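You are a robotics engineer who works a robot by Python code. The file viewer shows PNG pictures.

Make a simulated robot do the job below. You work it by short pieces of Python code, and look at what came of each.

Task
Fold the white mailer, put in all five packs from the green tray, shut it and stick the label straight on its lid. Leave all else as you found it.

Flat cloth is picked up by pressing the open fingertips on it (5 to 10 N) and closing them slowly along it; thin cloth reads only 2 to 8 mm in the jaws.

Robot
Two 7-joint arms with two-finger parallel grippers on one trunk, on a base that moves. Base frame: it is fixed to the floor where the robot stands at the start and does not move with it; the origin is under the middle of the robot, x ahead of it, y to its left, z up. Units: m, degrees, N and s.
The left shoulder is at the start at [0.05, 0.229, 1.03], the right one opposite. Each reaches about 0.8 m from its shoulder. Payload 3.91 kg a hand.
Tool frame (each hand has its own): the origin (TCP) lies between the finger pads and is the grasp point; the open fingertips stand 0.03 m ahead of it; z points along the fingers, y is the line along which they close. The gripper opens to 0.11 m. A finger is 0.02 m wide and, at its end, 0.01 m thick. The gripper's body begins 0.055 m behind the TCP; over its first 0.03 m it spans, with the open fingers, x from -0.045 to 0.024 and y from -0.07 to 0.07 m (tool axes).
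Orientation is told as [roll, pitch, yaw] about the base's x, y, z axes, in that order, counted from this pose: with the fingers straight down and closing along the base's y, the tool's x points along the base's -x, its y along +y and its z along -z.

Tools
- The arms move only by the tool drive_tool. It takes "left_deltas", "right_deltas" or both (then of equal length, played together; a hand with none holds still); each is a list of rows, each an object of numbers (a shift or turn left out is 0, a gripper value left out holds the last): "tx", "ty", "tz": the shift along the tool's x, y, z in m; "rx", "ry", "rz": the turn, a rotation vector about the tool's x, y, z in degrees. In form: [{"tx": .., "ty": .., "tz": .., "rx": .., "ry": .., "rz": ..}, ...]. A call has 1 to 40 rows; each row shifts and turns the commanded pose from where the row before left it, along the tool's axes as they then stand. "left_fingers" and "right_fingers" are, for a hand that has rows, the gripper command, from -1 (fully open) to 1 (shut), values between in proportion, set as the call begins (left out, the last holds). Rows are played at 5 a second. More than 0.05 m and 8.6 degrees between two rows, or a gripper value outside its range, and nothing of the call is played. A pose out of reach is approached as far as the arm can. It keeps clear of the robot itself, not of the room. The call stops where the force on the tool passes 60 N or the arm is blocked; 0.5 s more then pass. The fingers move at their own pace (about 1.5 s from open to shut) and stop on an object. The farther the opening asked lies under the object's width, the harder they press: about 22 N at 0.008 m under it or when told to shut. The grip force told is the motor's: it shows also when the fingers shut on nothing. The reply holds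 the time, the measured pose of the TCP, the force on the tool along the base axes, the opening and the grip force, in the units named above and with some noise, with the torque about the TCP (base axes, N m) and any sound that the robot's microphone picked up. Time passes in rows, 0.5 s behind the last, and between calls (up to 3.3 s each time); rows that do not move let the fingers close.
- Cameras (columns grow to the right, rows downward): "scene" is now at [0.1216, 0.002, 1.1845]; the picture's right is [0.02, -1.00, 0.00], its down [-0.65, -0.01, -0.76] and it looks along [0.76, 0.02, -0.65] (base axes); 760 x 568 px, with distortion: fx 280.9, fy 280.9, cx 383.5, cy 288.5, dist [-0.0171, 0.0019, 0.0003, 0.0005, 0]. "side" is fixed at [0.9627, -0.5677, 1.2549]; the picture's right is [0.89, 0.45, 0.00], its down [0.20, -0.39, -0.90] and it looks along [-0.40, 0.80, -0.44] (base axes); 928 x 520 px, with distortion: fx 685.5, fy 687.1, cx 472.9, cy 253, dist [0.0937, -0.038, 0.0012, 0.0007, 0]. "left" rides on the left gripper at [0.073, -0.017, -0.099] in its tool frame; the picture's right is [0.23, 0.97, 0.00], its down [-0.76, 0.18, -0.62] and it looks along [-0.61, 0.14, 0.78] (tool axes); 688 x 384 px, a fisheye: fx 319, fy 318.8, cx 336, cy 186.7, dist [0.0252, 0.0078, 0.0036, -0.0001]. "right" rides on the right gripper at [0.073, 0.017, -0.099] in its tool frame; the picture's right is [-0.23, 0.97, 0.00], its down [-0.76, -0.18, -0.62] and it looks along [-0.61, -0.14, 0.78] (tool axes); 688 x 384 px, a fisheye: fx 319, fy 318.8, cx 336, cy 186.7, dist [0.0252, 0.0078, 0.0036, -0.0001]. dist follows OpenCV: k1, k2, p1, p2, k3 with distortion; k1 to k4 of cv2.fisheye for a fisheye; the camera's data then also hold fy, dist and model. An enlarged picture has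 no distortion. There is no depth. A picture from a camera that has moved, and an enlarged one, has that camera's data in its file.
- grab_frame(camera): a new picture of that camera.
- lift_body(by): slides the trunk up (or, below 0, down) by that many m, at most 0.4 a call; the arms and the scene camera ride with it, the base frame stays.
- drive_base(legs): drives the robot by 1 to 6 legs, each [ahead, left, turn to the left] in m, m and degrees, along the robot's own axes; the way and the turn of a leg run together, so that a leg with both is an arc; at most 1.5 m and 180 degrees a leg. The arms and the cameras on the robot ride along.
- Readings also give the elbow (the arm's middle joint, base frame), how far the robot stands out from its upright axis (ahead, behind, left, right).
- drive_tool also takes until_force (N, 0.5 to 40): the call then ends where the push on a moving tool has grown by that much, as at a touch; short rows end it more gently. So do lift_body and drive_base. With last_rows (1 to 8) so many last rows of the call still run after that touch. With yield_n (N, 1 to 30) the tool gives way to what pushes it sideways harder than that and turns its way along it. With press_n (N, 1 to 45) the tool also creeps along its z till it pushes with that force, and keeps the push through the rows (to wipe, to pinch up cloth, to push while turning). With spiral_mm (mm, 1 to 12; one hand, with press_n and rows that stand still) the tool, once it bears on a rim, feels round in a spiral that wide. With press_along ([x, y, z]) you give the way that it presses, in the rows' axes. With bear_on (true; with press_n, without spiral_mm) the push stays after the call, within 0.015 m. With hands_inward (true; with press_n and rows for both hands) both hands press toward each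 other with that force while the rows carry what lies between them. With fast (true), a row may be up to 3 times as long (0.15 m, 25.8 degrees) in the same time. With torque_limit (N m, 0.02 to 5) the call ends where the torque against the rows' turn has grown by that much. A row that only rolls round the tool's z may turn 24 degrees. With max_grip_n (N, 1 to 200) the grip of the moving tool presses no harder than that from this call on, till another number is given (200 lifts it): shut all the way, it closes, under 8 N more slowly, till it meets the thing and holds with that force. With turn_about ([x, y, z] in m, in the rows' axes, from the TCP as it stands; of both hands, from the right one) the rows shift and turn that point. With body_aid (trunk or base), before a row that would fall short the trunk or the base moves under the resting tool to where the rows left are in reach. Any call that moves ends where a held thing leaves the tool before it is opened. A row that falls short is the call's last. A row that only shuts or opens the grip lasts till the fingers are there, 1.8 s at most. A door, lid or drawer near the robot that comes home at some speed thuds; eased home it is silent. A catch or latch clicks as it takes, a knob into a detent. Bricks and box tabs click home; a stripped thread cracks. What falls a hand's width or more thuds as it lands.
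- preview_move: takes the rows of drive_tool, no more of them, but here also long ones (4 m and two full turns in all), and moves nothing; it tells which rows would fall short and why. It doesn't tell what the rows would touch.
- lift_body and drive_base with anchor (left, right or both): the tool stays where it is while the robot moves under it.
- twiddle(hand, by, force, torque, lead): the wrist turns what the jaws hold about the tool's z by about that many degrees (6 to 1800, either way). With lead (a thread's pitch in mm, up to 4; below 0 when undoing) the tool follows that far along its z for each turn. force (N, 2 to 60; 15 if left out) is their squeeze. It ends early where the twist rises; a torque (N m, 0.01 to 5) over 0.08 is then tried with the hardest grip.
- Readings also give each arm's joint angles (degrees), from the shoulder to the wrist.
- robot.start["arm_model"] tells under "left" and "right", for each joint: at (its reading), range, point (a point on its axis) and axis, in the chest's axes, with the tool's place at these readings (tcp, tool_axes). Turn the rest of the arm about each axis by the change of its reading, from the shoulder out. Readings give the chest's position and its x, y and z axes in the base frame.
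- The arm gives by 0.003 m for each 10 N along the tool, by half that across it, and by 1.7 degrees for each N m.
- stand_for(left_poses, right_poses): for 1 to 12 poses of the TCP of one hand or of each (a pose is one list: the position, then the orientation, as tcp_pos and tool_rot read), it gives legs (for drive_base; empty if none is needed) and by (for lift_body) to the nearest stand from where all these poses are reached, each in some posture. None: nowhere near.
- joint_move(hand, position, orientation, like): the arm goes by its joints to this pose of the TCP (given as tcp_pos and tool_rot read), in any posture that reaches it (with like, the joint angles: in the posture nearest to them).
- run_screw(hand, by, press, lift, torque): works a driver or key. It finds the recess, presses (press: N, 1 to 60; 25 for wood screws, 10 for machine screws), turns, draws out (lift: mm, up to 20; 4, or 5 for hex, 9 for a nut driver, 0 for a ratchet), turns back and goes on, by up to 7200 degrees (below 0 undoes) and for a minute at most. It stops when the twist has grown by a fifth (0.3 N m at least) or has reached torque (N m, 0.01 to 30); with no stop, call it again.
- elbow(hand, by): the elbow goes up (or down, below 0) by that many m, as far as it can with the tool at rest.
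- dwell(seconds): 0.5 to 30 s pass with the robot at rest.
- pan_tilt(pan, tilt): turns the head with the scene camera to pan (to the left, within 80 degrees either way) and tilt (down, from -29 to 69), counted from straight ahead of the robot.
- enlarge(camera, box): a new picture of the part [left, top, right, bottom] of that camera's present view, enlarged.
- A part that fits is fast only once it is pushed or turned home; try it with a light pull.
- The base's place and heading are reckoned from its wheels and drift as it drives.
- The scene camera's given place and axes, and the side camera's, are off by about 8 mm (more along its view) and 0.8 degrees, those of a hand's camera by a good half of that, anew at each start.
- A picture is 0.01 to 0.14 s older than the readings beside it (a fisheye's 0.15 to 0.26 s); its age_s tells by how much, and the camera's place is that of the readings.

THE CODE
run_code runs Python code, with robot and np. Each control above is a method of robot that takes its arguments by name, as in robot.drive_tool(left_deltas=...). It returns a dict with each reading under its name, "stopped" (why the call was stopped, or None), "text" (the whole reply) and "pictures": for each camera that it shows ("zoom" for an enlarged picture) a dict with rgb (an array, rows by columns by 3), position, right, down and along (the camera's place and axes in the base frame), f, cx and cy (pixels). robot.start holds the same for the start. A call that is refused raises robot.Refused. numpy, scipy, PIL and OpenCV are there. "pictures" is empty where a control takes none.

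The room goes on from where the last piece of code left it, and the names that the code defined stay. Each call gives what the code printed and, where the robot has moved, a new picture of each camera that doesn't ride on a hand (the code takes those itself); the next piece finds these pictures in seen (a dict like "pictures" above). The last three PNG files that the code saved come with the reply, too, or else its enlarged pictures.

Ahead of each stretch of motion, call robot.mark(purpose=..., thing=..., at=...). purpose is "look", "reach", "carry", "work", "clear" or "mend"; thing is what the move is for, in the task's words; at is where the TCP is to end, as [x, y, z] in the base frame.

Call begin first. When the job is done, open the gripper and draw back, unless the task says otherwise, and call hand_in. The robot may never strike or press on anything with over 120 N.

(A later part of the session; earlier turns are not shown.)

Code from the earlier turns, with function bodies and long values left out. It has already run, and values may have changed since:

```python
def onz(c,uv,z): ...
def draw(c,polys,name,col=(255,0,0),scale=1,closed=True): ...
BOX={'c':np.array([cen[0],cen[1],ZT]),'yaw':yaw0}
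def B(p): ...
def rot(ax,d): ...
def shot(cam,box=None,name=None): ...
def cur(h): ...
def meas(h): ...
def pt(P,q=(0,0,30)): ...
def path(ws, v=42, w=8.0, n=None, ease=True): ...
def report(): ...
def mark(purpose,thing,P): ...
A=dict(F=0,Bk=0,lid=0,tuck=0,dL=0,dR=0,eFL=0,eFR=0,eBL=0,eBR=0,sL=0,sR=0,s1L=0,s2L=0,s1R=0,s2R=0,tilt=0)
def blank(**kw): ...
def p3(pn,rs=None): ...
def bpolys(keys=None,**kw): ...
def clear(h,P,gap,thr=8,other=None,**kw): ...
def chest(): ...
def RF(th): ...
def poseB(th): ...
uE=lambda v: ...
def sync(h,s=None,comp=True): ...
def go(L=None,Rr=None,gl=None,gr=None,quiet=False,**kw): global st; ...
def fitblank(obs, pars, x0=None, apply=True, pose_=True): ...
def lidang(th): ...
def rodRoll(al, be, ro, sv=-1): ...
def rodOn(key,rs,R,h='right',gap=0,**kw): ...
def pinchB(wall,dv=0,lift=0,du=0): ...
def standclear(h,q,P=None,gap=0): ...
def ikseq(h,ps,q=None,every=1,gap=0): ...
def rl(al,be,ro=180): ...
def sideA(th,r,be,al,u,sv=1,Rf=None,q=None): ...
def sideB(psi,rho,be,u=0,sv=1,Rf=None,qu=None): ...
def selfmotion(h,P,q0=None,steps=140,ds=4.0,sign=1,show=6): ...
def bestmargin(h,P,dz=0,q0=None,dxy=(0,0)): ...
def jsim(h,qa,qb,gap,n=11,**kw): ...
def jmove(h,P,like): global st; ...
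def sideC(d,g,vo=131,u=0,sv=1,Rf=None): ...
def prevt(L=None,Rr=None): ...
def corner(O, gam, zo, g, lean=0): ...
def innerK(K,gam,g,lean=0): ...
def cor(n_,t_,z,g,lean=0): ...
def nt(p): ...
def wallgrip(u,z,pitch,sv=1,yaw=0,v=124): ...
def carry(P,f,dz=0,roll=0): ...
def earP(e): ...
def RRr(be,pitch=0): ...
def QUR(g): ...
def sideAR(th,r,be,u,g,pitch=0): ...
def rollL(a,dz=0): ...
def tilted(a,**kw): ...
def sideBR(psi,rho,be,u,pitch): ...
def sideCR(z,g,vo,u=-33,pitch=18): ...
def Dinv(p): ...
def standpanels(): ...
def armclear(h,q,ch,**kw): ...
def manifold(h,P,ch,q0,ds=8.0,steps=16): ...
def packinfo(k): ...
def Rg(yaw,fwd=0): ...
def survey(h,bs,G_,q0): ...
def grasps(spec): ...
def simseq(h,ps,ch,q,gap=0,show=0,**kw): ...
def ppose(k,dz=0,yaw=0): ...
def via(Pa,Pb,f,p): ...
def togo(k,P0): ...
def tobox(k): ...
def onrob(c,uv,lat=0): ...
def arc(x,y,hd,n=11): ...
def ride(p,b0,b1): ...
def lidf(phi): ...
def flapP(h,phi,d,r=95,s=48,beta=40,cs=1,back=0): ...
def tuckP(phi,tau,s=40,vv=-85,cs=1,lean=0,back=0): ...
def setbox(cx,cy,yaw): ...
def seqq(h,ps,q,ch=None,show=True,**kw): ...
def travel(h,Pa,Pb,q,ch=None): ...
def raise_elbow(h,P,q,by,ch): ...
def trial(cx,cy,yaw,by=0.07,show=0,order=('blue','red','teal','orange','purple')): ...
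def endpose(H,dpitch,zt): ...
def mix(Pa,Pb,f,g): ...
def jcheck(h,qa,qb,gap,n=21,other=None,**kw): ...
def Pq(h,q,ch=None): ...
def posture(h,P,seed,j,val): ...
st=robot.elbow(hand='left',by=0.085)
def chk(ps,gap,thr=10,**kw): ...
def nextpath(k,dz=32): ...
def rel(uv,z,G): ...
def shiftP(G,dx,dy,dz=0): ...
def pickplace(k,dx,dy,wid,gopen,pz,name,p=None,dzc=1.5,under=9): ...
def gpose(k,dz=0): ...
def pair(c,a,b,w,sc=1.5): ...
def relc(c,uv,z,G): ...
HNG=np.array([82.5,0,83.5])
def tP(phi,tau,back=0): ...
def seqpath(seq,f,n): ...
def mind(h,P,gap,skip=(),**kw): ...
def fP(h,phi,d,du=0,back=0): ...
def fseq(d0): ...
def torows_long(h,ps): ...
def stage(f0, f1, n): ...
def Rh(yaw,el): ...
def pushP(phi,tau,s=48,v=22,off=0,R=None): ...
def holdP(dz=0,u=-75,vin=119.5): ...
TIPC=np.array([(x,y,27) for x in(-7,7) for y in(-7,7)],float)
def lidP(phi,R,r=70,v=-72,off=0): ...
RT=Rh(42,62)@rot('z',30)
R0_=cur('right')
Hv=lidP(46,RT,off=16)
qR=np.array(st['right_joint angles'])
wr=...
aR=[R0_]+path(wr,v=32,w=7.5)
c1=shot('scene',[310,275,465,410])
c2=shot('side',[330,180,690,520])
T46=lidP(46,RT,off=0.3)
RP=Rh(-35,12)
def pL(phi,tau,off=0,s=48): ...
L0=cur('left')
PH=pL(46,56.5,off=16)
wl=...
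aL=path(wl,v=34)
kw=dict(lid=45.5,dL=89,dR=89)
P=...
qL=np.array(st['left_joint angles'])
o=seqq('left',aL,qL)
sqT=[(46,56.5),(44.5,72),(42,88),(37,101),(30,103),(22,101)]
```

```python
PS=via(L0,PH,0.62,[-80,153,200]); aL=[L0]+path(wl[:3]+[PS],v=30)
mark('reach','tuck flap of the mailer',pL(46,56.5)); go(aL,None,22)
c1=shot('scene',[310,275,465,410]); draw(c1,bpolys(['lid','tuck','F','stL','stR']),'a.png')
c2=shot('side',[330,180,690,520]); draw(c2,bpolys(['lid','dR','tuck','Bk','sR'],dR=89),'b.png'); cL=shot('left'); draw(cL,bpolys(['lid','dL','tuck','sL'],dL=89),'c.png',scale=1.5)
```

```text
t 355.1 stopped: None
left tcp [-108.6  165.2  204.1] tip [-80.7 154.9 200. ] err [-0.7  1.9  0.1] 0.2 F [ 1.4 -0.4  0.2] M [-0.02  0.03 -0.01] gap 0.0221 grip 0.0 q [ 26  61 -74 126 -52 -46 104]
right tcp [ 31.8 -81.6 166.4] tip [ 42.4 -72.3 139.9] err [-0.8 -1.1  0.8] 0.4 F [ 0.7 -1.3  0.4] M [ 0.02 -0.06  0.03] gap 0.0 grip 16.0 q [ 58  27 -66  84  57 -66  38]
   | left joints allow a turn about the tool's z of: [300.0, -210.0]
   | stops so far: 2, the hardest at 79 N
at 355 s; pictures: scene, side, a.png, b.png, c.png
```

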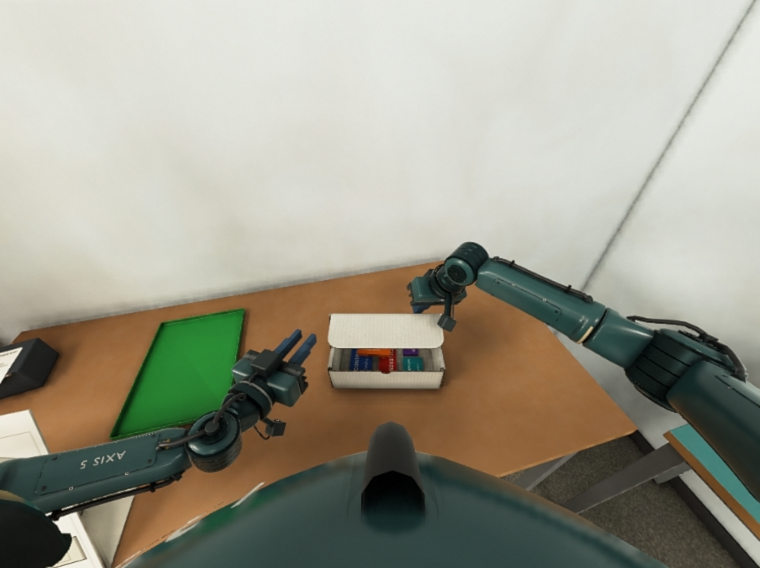

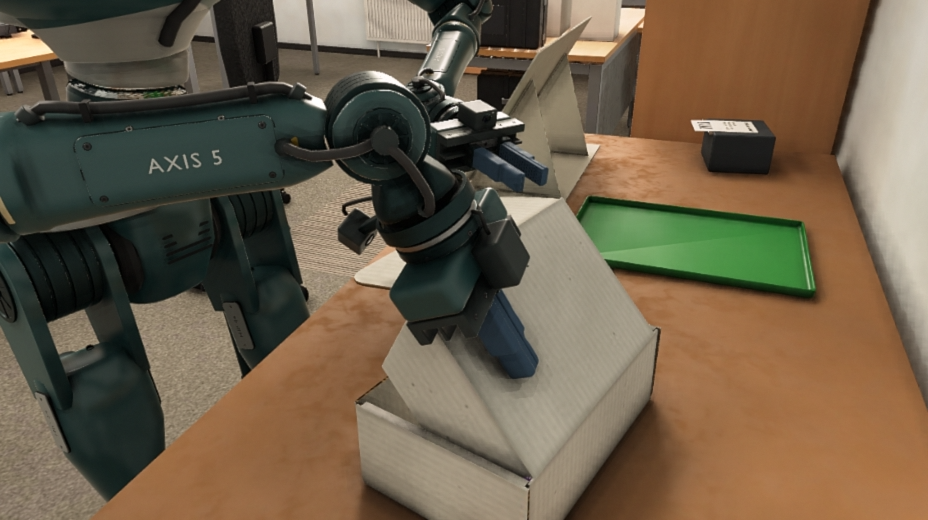

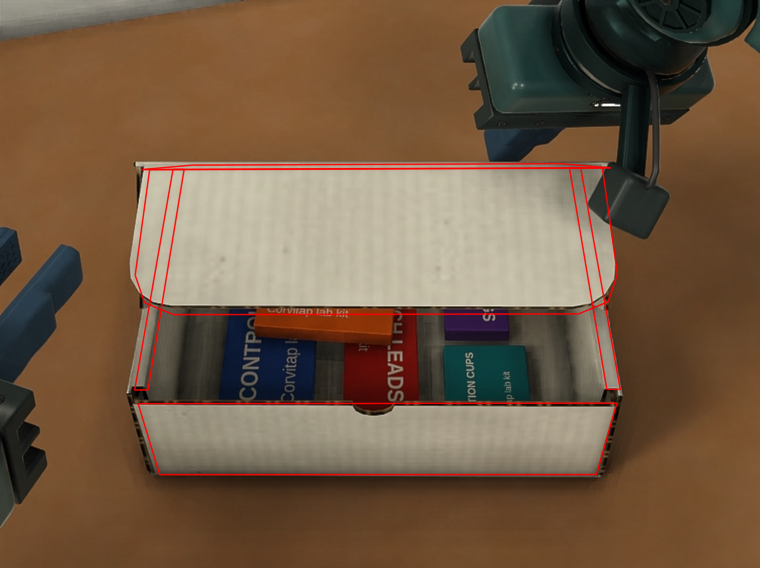

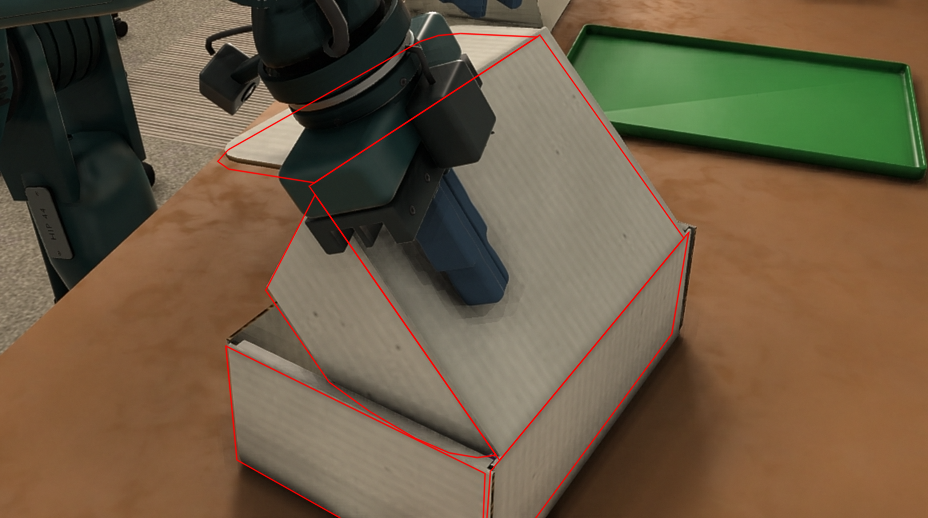

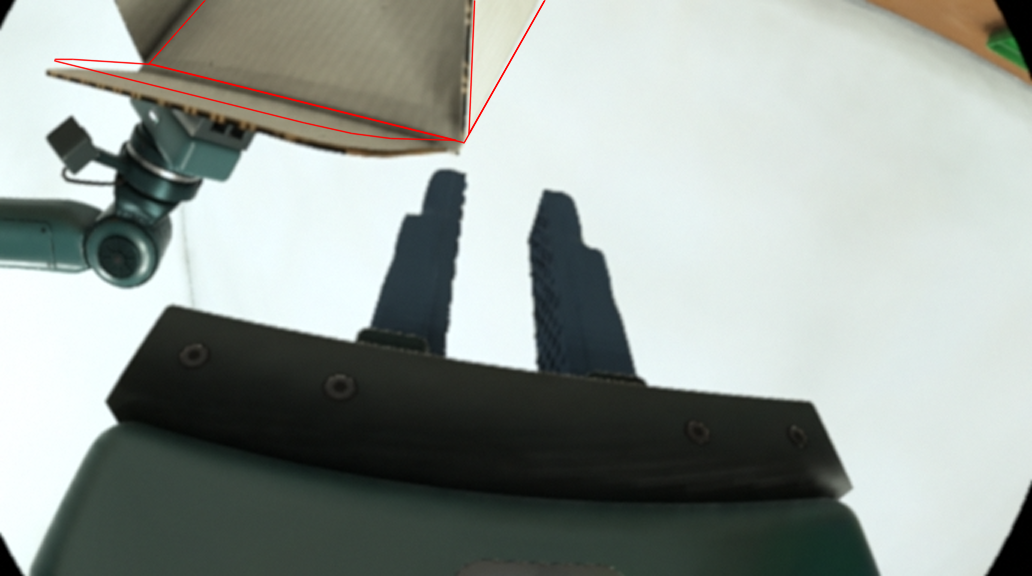

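```python
def pL(phi,tau,off=0,s=48): return pushP(phi,tau,s=s,v=4,off=off,R=RP)
def rL(phi): return lidP(phi-1.3,RT,off=0.3)
L0=cur('left'); PH=pL(47.3,56.5,off=15)
a1=path([L0,via(L0,PH,0.5,[-80,110,220]),via(L0,PH,1,[-79,25,220]),pL(47.3,56.5,off=6)],v=34,ease=False)
sqT=[(47.3,58),(46.5,65),(45.3,73),(43.8,81),(42,89),(39.8,96),(38,100),(37,102)]
aL=a1+[pL(*x) for x in sqT]; aR=[cur('right')]*len(a1)+[rL(x[0]) for x in sqT]
kw=dict(lid=91.5-47.3,dL=89,dR=89); print([(np.round(pt(P)).tolist(),mind('left',P,10,**kw)[0]) for P in a1])
r=prevt(aL,aR); assert 'every row' in r['text']
mark('work','tuck flap of the mailer',aL[-1]); go(aL,aR,0,None); print(armclear('left',np.array(st['left_joint angles']),chest()))
A.update(lid=91.5-37,tuck=102,dL=89,dR=89)
c1=shot('scene',[310,290,465,410]); draw(c1,bpolys(['lid','tuck','F']),'a.png')
c2=shot('side',[320,230,620,520]); draw(c2,bpolys(['lid','dR','tuck','F','sR']),'b.png'); cL=shot('left'); draw(cL,bpolys(['tuck','F']),'c.png',scale=1.5)
```

```text
[([-80.0, 124.0, 217.0], np.float64(16.2)), ([-80.0, 91.0, 220.0], np.float64(17.1)), ([-80.0, 58.0, 220.0], np.float64(17.1)), ([-79.0, 25.0, 220.0], np.float64(16.7)), ([-74.0, -4.0, 209.0], np.float64(4.6))]
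preview: every row is in reach
t 358.3 stopped: None
left tcp [-93.4  13.9 150.5] tip [-69.3  -3.  144.3] err [-0.9  1.3  1.1] 0.1 F [-3.2  0.3  2.6] M [-0.04 -0.03 -0.02] gap 0.0001 grip 16.1 q [ 34  38 -81 110 -43 -38  90]
right tcp [ 22.7 -82.9 157.9] tip [ 33.3 -73.5 131.4] err [ 0.  -2.4  0.7] 0.4 F [-0.   0.1  0.9] M [-0.    0.01  0.  ] gap 0.0 grip 15.5 q [ 57  29 -68  86  56 -65  40]
   | left joints allow a turn about the tool's z of: [310.0, -200.0]
   | right joints allow a turn about the tool's z of: [180.0, -220.0]
   | stops so far: 2, the hardest at 79 N
(39, 101, 145)
at 358 s; pictures: scene, side, a.png, b.png, c.png
```

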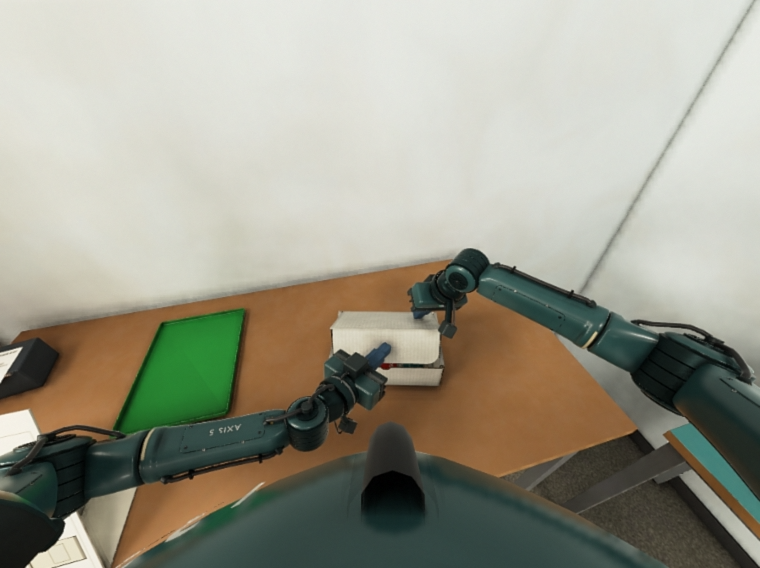

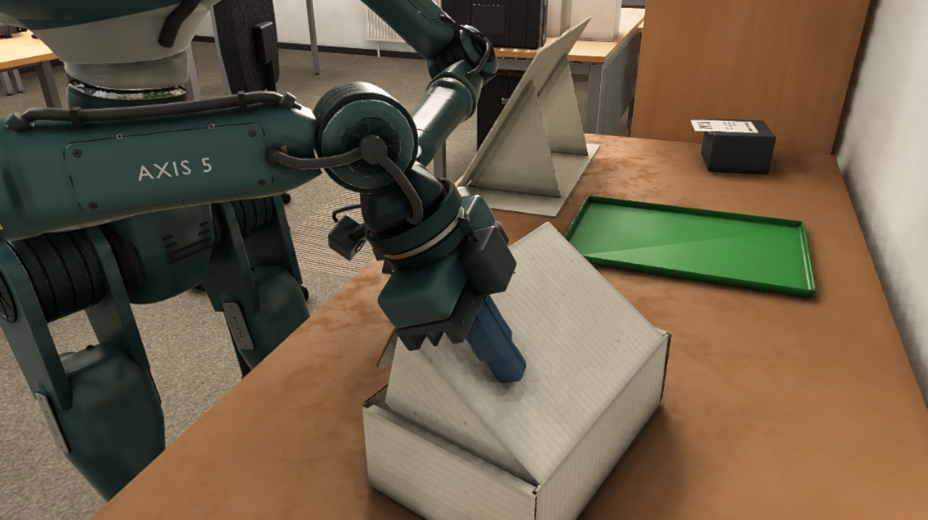

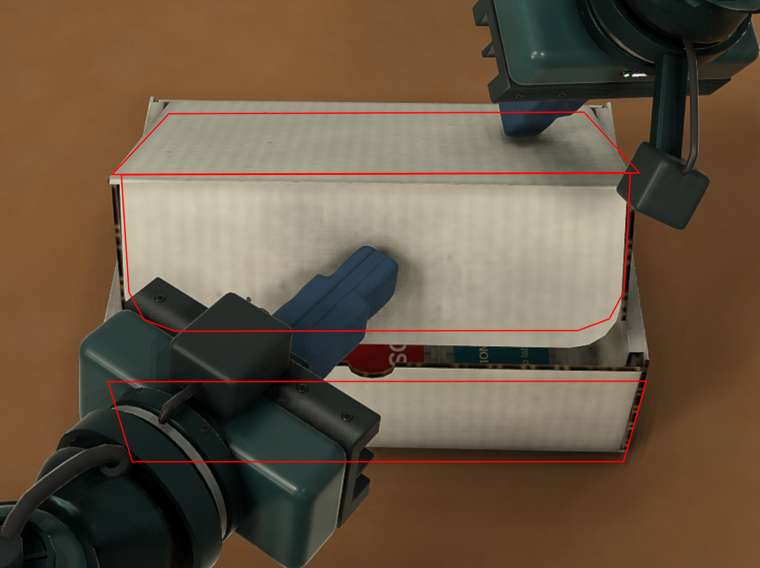

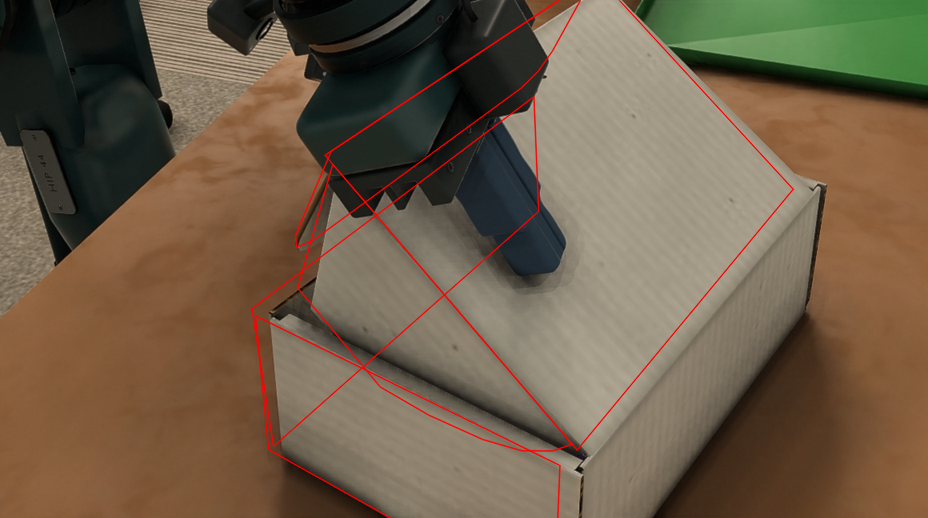

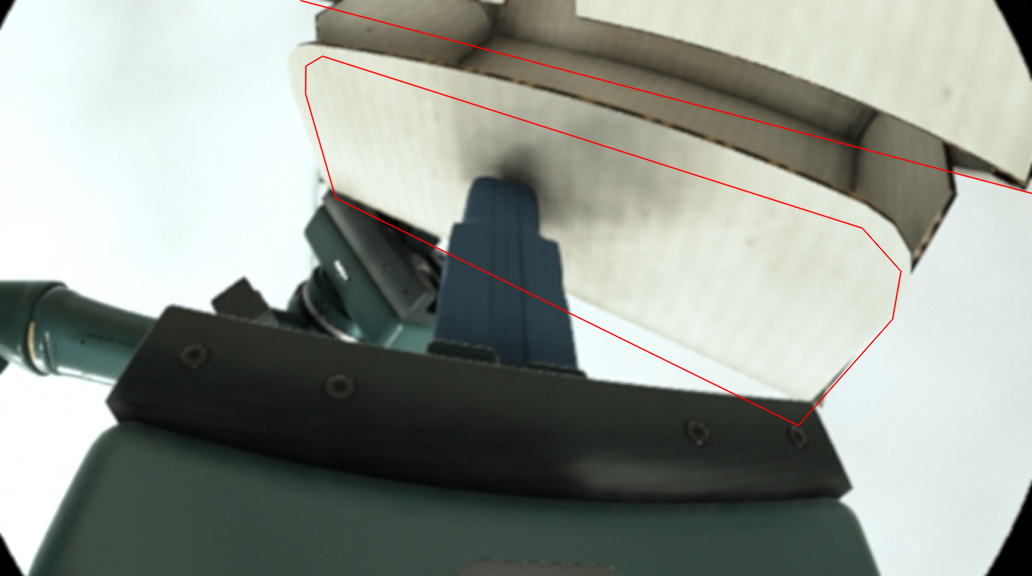

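```python
c2=shot('side',[345,320,465,430],'b.png'); c1=shot('scene',[325,305,455,400],'a.png'); c3=shot('side',[480,300,700,520],'c.png')
```

```text
at 358 s; pictures: b.png, a.png, c.png
```

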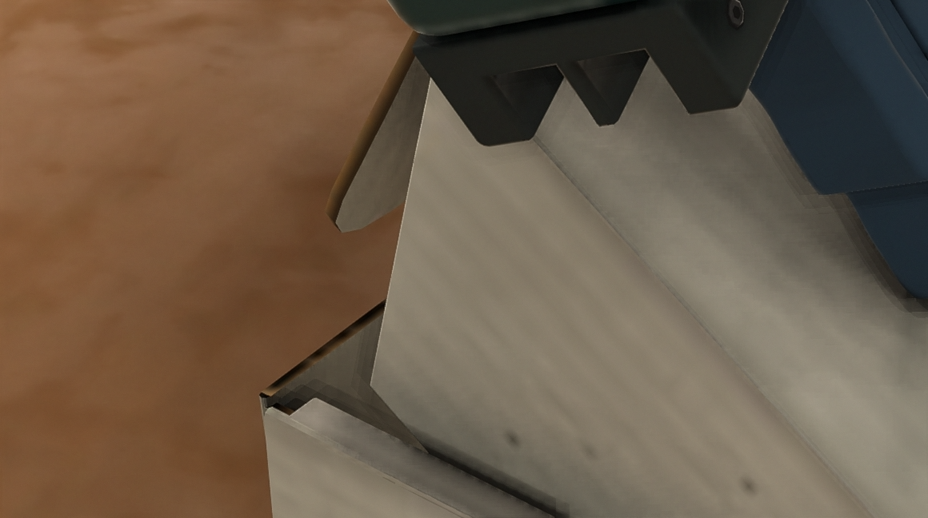

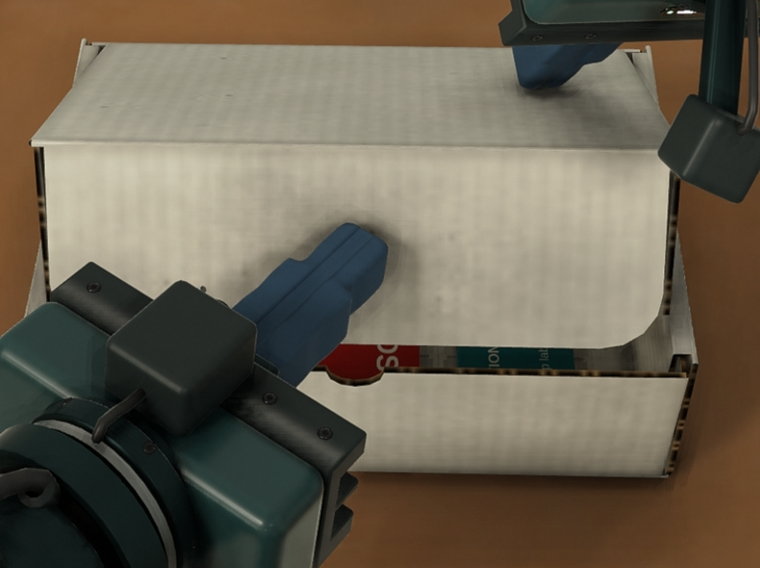

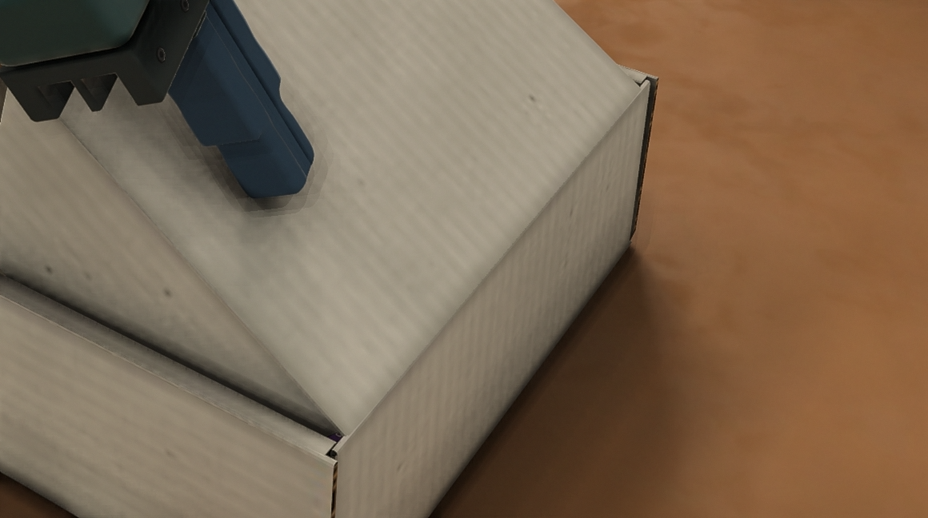

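```python
obs=[(c1,'lid',(158,116),(36,146)),(c1,'lid',(158,0),(359,149)),(c1,'tuck',(78,-92),(608,346)),(c1,'F',(82.5,-124.5),(691,374)),(c1,'F',(82.5,0),(355,371)),(c1,'sL',(82.5,82),(84,42)),(c1,'sR',(82.5,82),(648,48)),
(c2,'F',(82.5,-124.5),(264,396)),(c2,'tuck',(72,-106),(335,216)),(c2,'dR',(128,74),(372,384)),(c3,'sR',(82.5,82),(335,459)),(c3,'sL',(82.5,82),(655,80))]
fitblank(obs,['lid','tuck','F'],pose_=True); print(BOX)
bl=blank(); print('tuck tip',np.round(p3(bl['tuck'],(78,0))[0],1),'wall top',np.round(p3(bl['F'],(82.5,0))[0],1),'hinge',np.round(bl['lid'][0],1),'phi',91.5-A['lid'])
draw(c1,bpolys(['lid','tuck','F','sL','sR']),'a.png'); draw(c2,bpolys(['lid','dR','tuck','F','sR']),'b.png')
report()
er,n=lidf(91.5-A['lid']); m=meas('right'); X=TIPC@m[1].T+m[0]-HNG; print('right gap to lid',np.round((X@-n)-4.5,1),'r',np.round(X@er))
t=np.radians(A['tuck']); et=np.cos(t)*er+np.sin(t)*n; no=np.sin(t)*er-np.cos(t)*n; m=meas('left'); X=TIPC@m[1].T+m[0]-HNG-158*er; print('left gap to tuck',np.round(X@no-4.5,1),'s',np.round(X@et))
```

```text
[10.3  0.4 -0.9] {'lid': 58.7, 'tuck': 91.3, 'F': 85.4} res mm [ 0.2 -2.2 -1.2 -2.2 -1.3  0.8 -2.  -0.6  0.3 -1.  -0.3 -0.6 -2.7 -1.5 -2.2 -0.7 -3.   3.1  0.9  1.  -2.2  0.7 -2.5 -0.6]
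{'c': array([ 0.7814, -0.0874,  0.7998]), 'yaw': np.float64(-8.380080180046384)}
tuck tip [-90.4   0.  102.5] wall top [-88.1   0.   83.7] hinge [83.1  0.  83.5] phi 32.78271508982222
t 358.3 stopped: None
left tcp [-103.9   11.8  150.5] tip [-79.6  -4.6 144.3] err [-0.9  1.3  1.1] 0.1 F [-3.2  0.2  2.6] M [-0.04 -0.04 -0.02] gap 0.0001 grip 16.1 q [ 34  38 -81 110 -43 -38  90]
right tcp [ 13.7 -83.1 157.9] tip [ 24.1 -73.6 131.4] err [ 0.1 -2.4  0.7] 0.4 F [-0.   0.1  0.9] M [-0.    0.01  0.  ] gap 0.0 grip 15.5 q [ 57  29 -68  86  56 -65  40]
   | left joints allow a turn about the tool's z of: [310.0, -200.0]
   | right joints allow a turn about the tool's z of: [180.0, -220.0]
   | stops so far: 2, the hardest at 79 N
right gap to lid [11.3 12.  -0.3  0.4] r [71. 76. 79. 84.]
left gap to tuck [15.8  9.1 10.7  4. ] s [33. 29. 46. 41.]
at 358 s; pictures: a.png, b.png
```

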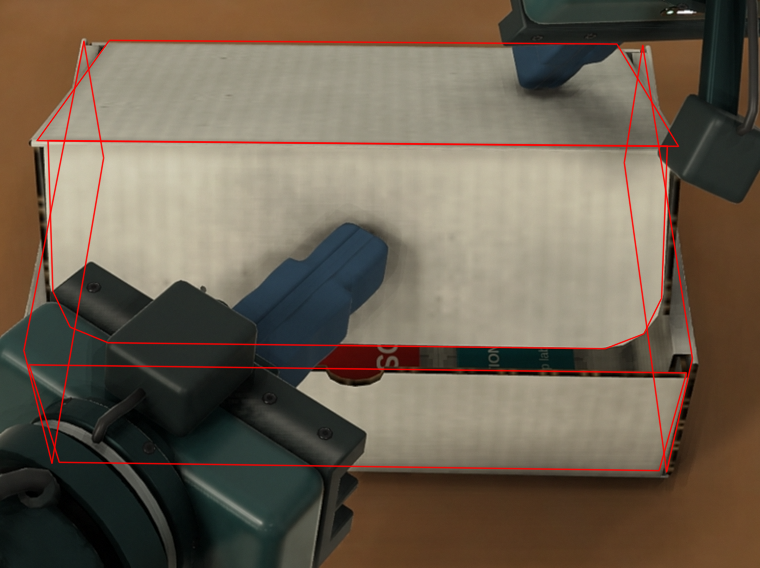

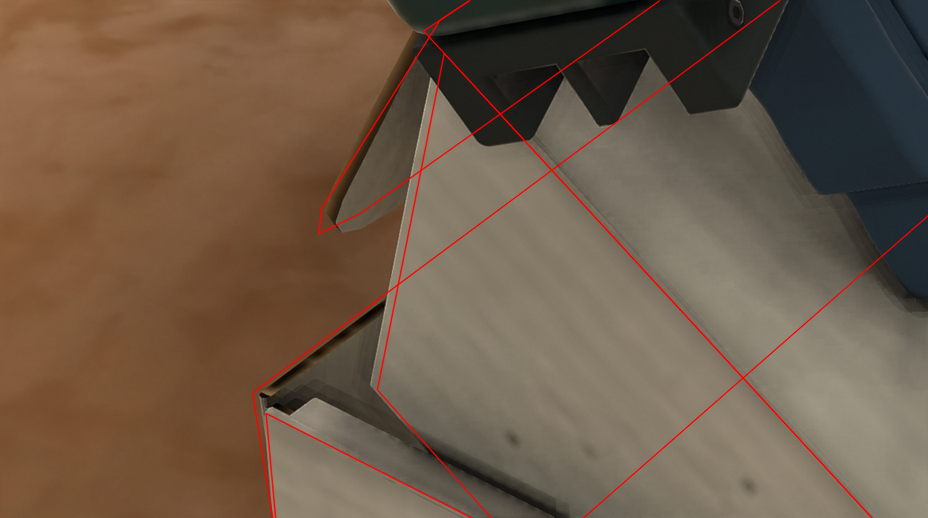

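```python
L0,R0_=cur('left'),cur('right'); er,n=lidf(32.8)
dl=np.array([9.0,0,-1.3]); dr=n*2.0
aL=[(L0[0]+dl*f,L0[1]) for f in(0,0.25,0.55,0.85,1,1)]; aR=[(R0_[0]+dr*f,R0_[1]) for f in(0.6,1,1,1,1,1)]
go(aL,aR)
c2=shot('side',[345,320,465,430],'b.png'); c1=shot('scene',[325,305,455,400],'a.png'); cL=shot('left',None,'c.png')
```

```text
t 359.7 stopped: None
left tcp [-95.7  13.9 148.5] tip [-71.4  -2.6 142.1] err [-1.7  3.3  0.4] 0.4 F [-3.9  1.8 -0.8] M [0.03 0.06 0.  ] gap 0.0001 grip 16.4 q [ 34  37 -81 108 -42 -37  90]
right tcp [ 13.9 -82.9 158.2] tip [ 24.4 -73.4 131.8] err [ 1.3 -2.2  2.7] 0.6 F [2.9 0.  4.1] M [ 0.03 -0.11 -0.03] gap 0.0 grip 15.6 q [ 57  29 -68  86  56 -65  40]
   | left joints allow a turn about the tool's z of: [310.0, -200.0]
   | right joints allow a turn about the tool's z of: [180.0, -220.0]
   | stops so far: 2, the hardest at 79 N
at 360 s; pictures: scene, side, b.png, a.png, c.png
```

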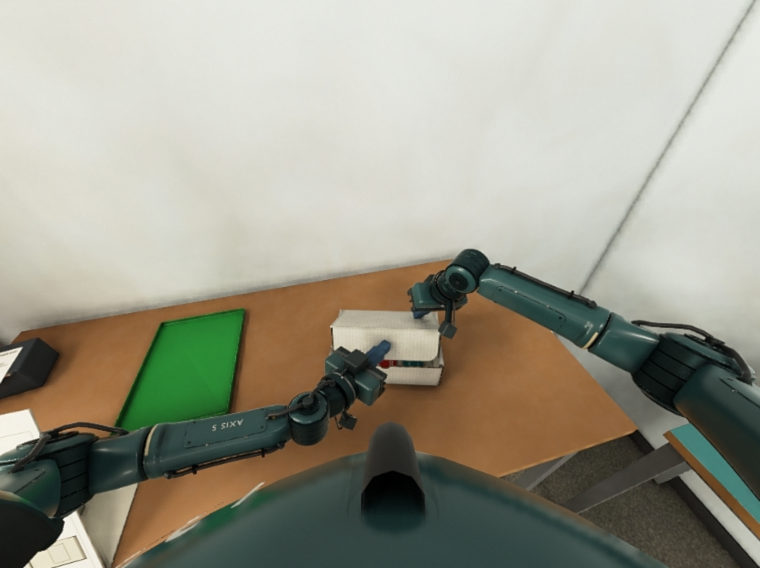

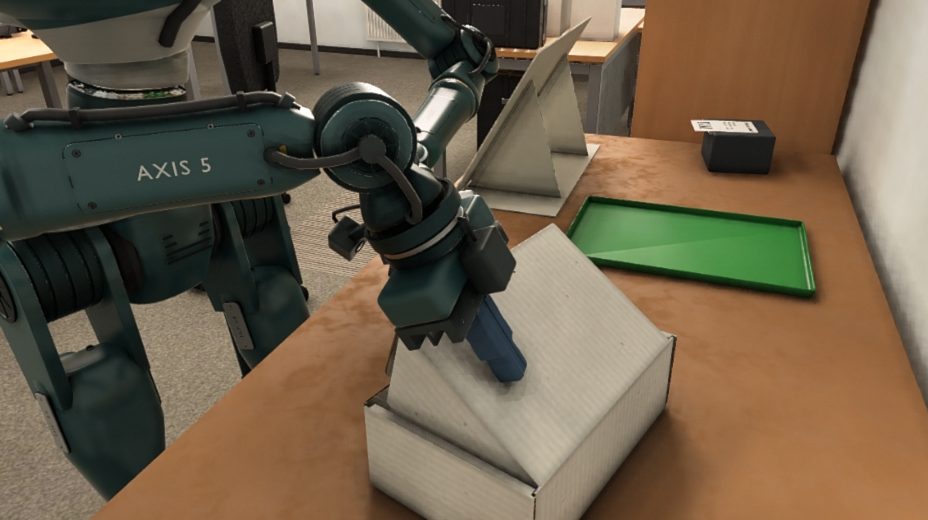

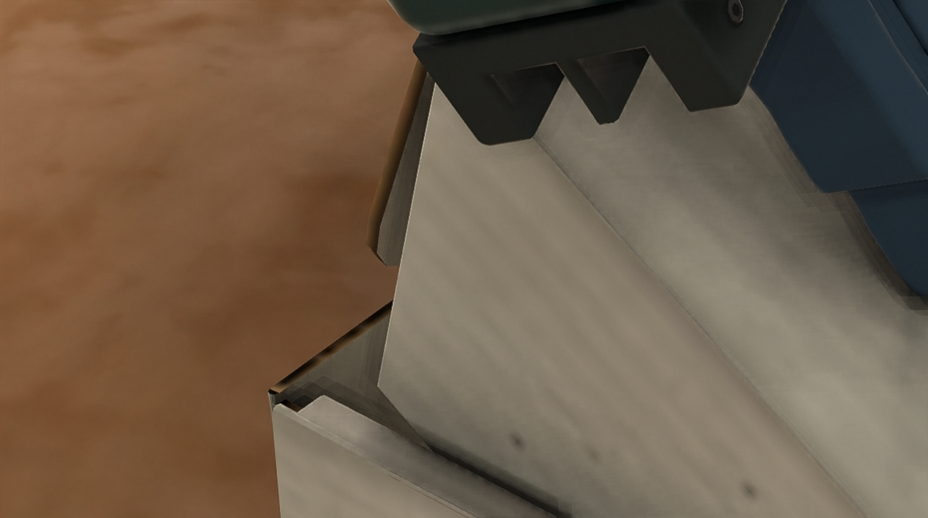

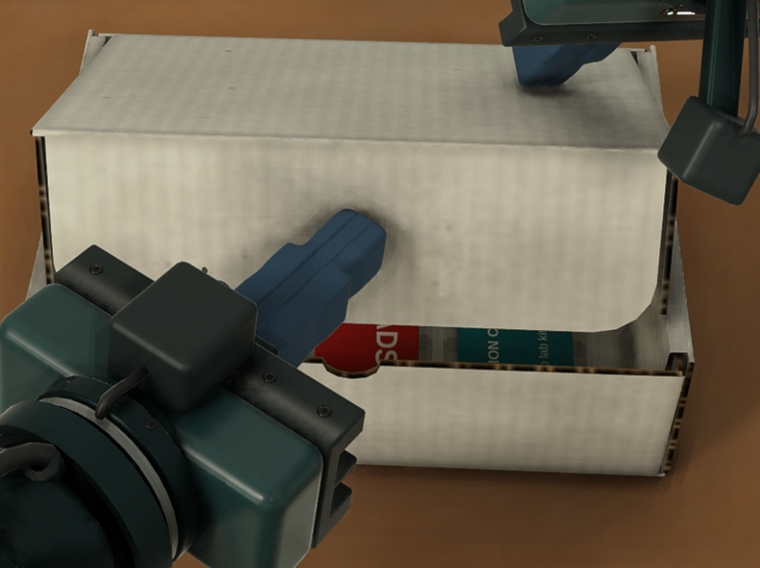

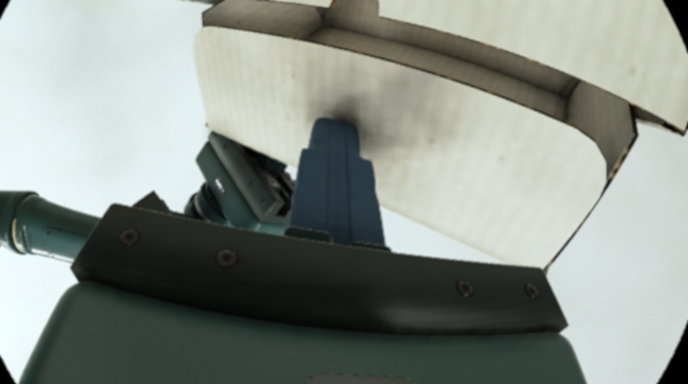

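```python
c3=shot('side',[480,300,700,520],'c.png')
obs=[(c1,'lid',(158,116),(37,134)),(c1,'lid',(158,0),(357,141)),(c1,'tuck',(78,-92),(603,330)),(c1,'F',(82.5,-124.5),(686,372)),(c1,'F',(82.5,0),(351,364)),(c1,'sL',(82.5,82),(91,33)),(c1,'sR',(82.5,82),(651,47)),
(c2,'F',(82.5,-124.5),(272,392)),(c2,'tuck',(72,-106),(374,247)),(c2,'dR',(128,74),(379,385))]
fitblank(obs,['lid','tuck','F'],pose_=True); print(BOX)
bl=blank(); tt=p3(bl['tuck'],(78,0))[0]; print('tuck tip',np.round(tt,1),'R',np.linalg.norm(tt-bl['lid'][0]),'wall top',np.round(p3(bl['F'],(82.5,0))[0],1),'phi',91.5-A['lid'])
draw(c1,bpolys(['lid','tuck','F','sL','sR']),'a.png'); draw(c2,bpolys(['lid','dR','tuck','F','sR']),'b.png')
# direct: corners on their own v planes in the side picture
def onv(c,uv,v):
    o=B(c['position']); d=B(np.ravel(onz(c,np.array(uv,float),0.8)))-o; return o+d*(v-o[1])/d[1]
print('wall corner',np.round(onv(c2,(272,392),-124.5),1),'tuck edge',np.round(onv(c2,(374,247),-110),1),np.round(onv(c2,(421,62),-112),1),np.round(onv(c2,(386,265),-104),1))
er,n=lidf(91.5-A['lid']); m=meas('right'); X=TIPC@m[1].T+m[0]-HNG; print('right gap to lid',np.round((X@-n)-4.5,1),'r',np.round(X@er))
t=np.radians(A['tuck']); et=np.cos(t)*er+np.sin(t)*n; no=np.sin(t)*er-np.cos(t)*n; m=meas('left'); X=TIPC@m[1].T+m[0]-HNG-158*er; print('left gap to tuck',np.round(X@no-4.5,1),'s',np.round(X@et))
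```

```text
[ 1.5 -0.6 -1.1] {'lid': 58.4, 'tuck': 99.5, 'F': 86.5} res mm [ 0.3 -1.6 -0.7 -1.4 -1.7  0.8 -1.2 -0.5  0.9 -1.2 -0.6  0.7 -1.7 -0.2 -2.3 -0.3 -2.6  3.2 -0.5 -0.6]
{'c': array([ 0.7829, -0.0882,  0.7998]), 'yaw': np.float64(-9.492122669145367)}
tuck tip [-80.4   0.   98.4] R 164.2236838966317 wall top [-86.5   0.   83.8] phi 33.13830918871256
wall corner [ -83.4 -124.5   85. ] tuck edge [ -70.1 -110.   113.5] [ -54.1 -112.   158.7] [ -73.5 -104.   104.6]
right gap to lid [11.4 11.9 -0.3  0.2] r [71. 76. 78. 84.]
left gap to tuck [13.1  6.1 10.   3. ] s [30. 27. 43. 40.]
at 360 s; pictures: c.png, a.png, b.png
```

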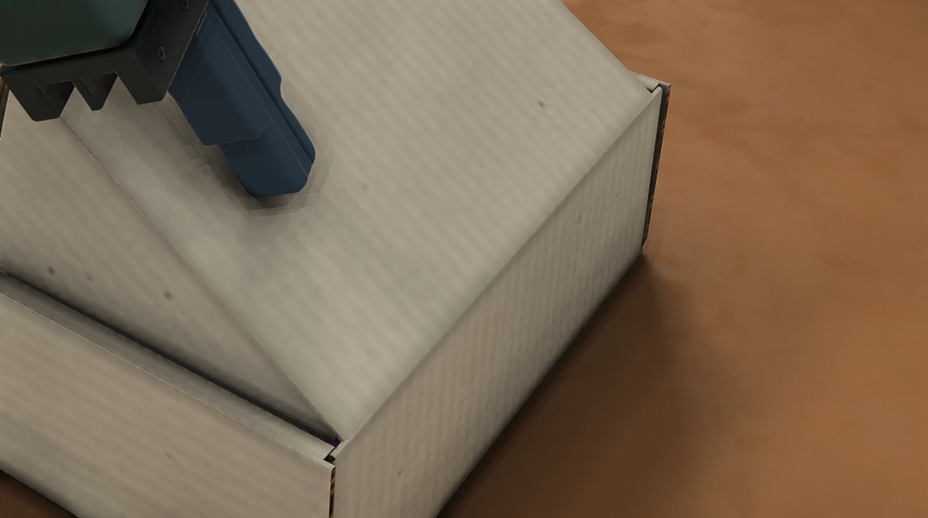

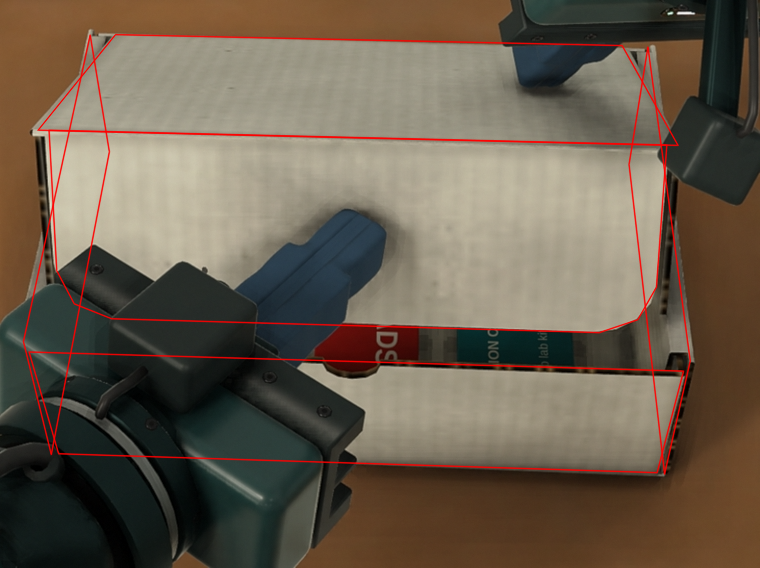

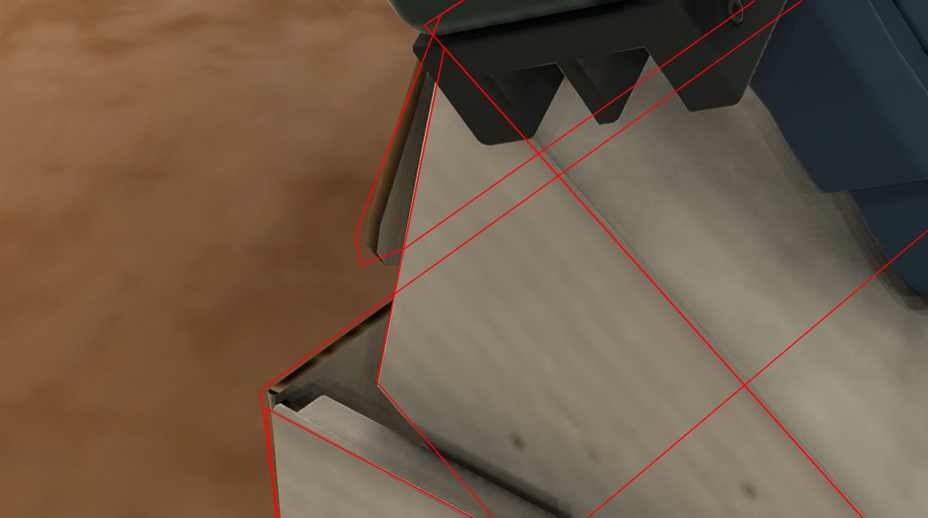

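```python
HN=np.array([83,0,83.5])
def ride_lid(P,q,dphi,extra=(0,0,0)):
    c=P[0]+P[1]@q; c2=HN+rot('v',-dphi)@(c+np.array(extra,float)-HN); return (P[0]+c2-c,P[1])
L0,R0_=cur('left'),cur('right'); qLc=TIPC[3]; qRc=TIPC[2]
ds=[0.6,2,4,6,8,10,11]; ex=[1.0,1.6,1.6,1.6,1.4,1.0,0.5]
aL=[ride_lid(L0,qLc,d,(e,0,-0.3*e)) for d,e in zip(ds,ex)]; aR=[ride_lid(R0_,qRc,d) for d in ds]
print([np.round(pt(P),1).tolist() for P in (L0,aL[-1],R0_,aR[-1])])
assert pt(aL[-1])[2]<pt(L0)[2]-20
go(aL,aR,until_force=6)
c2=shot('side',[345,330,485,450],'b.png'); c1=shot('scene',[325,305,455,400],'a.png'); cL=shot('left',None,'c.png')
```

```text
[[-71.1, -6.7, 141.9], [-77.7, -6.7, 111.5], [22.8, -70.1, 129.0], [15.6, -70.1, 115.7]]
t 361.7 stopped: None
left tcp [-102.5   12.7  116.2] tip [-77.8  -3.2 109.9] err [-0.1  3.5 -1.6] 0.2 F [-3.3  1.7  0.1] M [0.01 0.02 0.03] gap 0.0001 grip 15.7 q [ 29  35 -79 104 -50 -34  95]
right tcp [  8.1 -80.3 145.7] tip [ 18.4 -70.6 119.3] err [ 2.6 -0.4  3.5] 0.5 F [2.2 0.8 4.3] M [ 0.02 -0.11 -0.03] gap 0.0 grip 16.1 q [ 56  29 -68  87  55 -64  41]
   | left joints allow a turn about the tool's z of: [310.0, -210.0]
   | right joints allow a turn about the tool's z of: [170.0, -230.0]
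   | stops so far: 2, the hardest at 79 N
at 362 s; pictures: scene, side, b.png, a.png, c.png
```

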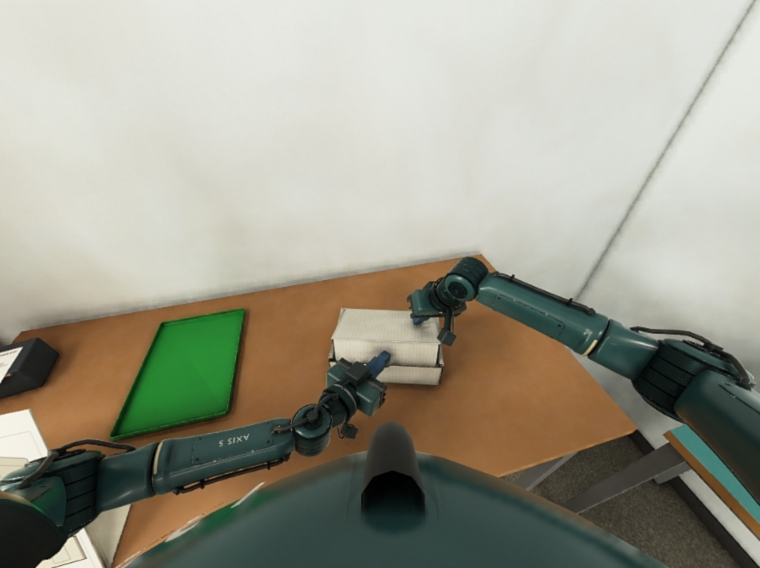

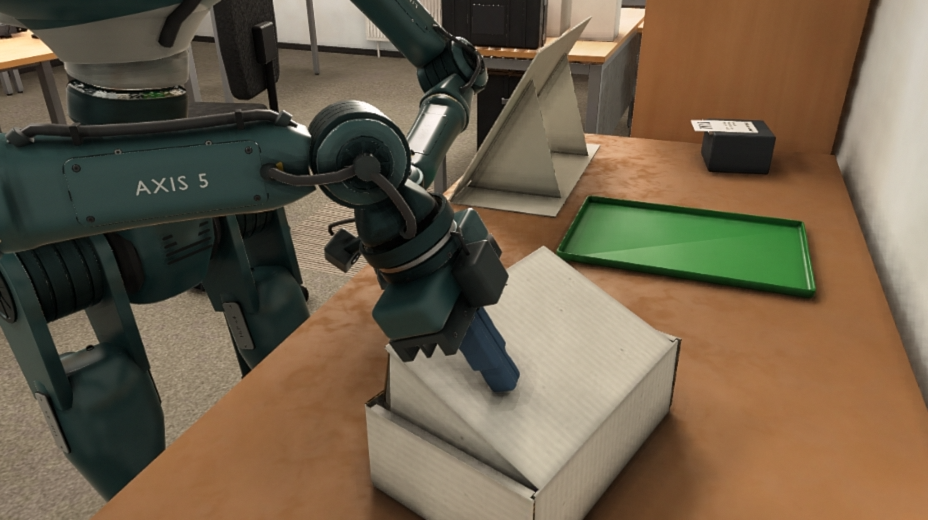

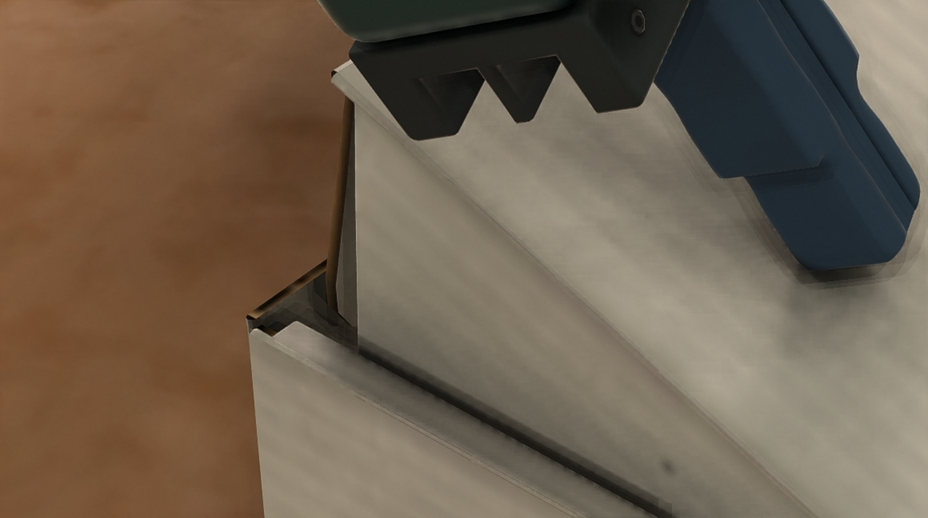

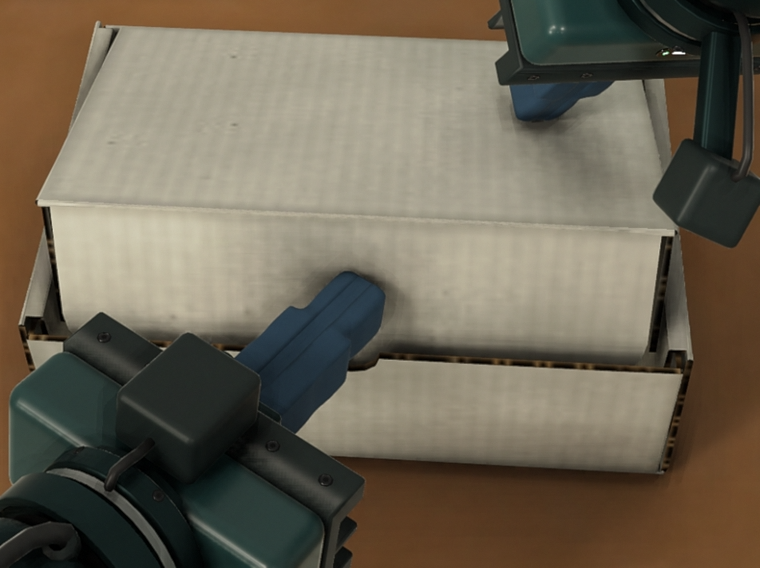

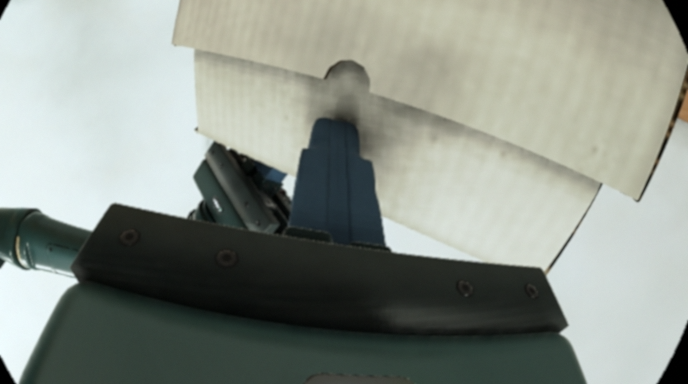

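```python
L0,R0_=cur('left'),cur('right')
ds=[0.5,2,5,9,13,17,20,22.5,24.5]
aR=[ride_lid(R0_,qRc,d) for d in ds]; aL=[(L0[0]+np.array([-22,22,10.])*f,L0[1]) for f in(0.12,0.28,0.42,0.55,0.68,0.8,0.9,0.96,1)]
print(np.round(pt(aR[-1]),1))
mark('work','lid of the mailer',aR[-1]); go(aL,aR,until_force=13)
c2=shot('side',[345,330,700,520],'b.png'); c1=shot('scene',[325,300,455,400],'a.png'); cL=shot('left',None,'c.png')
```

```text
[  9.6 -70.1  82.8]
t 364.0 stopped: None
left tcp [-124.    33.3  127.7] tip [-99.4  17.4 121.4] err [ 0.4  2.1 -0.1] 0.1 F [-0.3 -0.8 -0.1] M [ 0.   -0.02  0.04] gap 0.0001 grip 16.1 q [ 28  41 -80 110 -52 -35  96]
right tcp [ -0.5 -79.  114.2] tip [  9.9 -69.1  87.9] err [0.  0.9 4.9] 0.8 F [0.6 0.3 9. ] M [-0.   -0.09 -0.01] gap 0.0 grip 15.9 q [ 52  29 -69  86  52 -60  40]
   | left joints allow a turn about the tool's z of: [310.0, -220.0]
   | right joints allow a turn about the tool's z of: [170.0, -230.0]
   | stops so far: 2, the hardest at 79 N
at 364 s; pictures: scene, side, b.png, a.png, c.png
```

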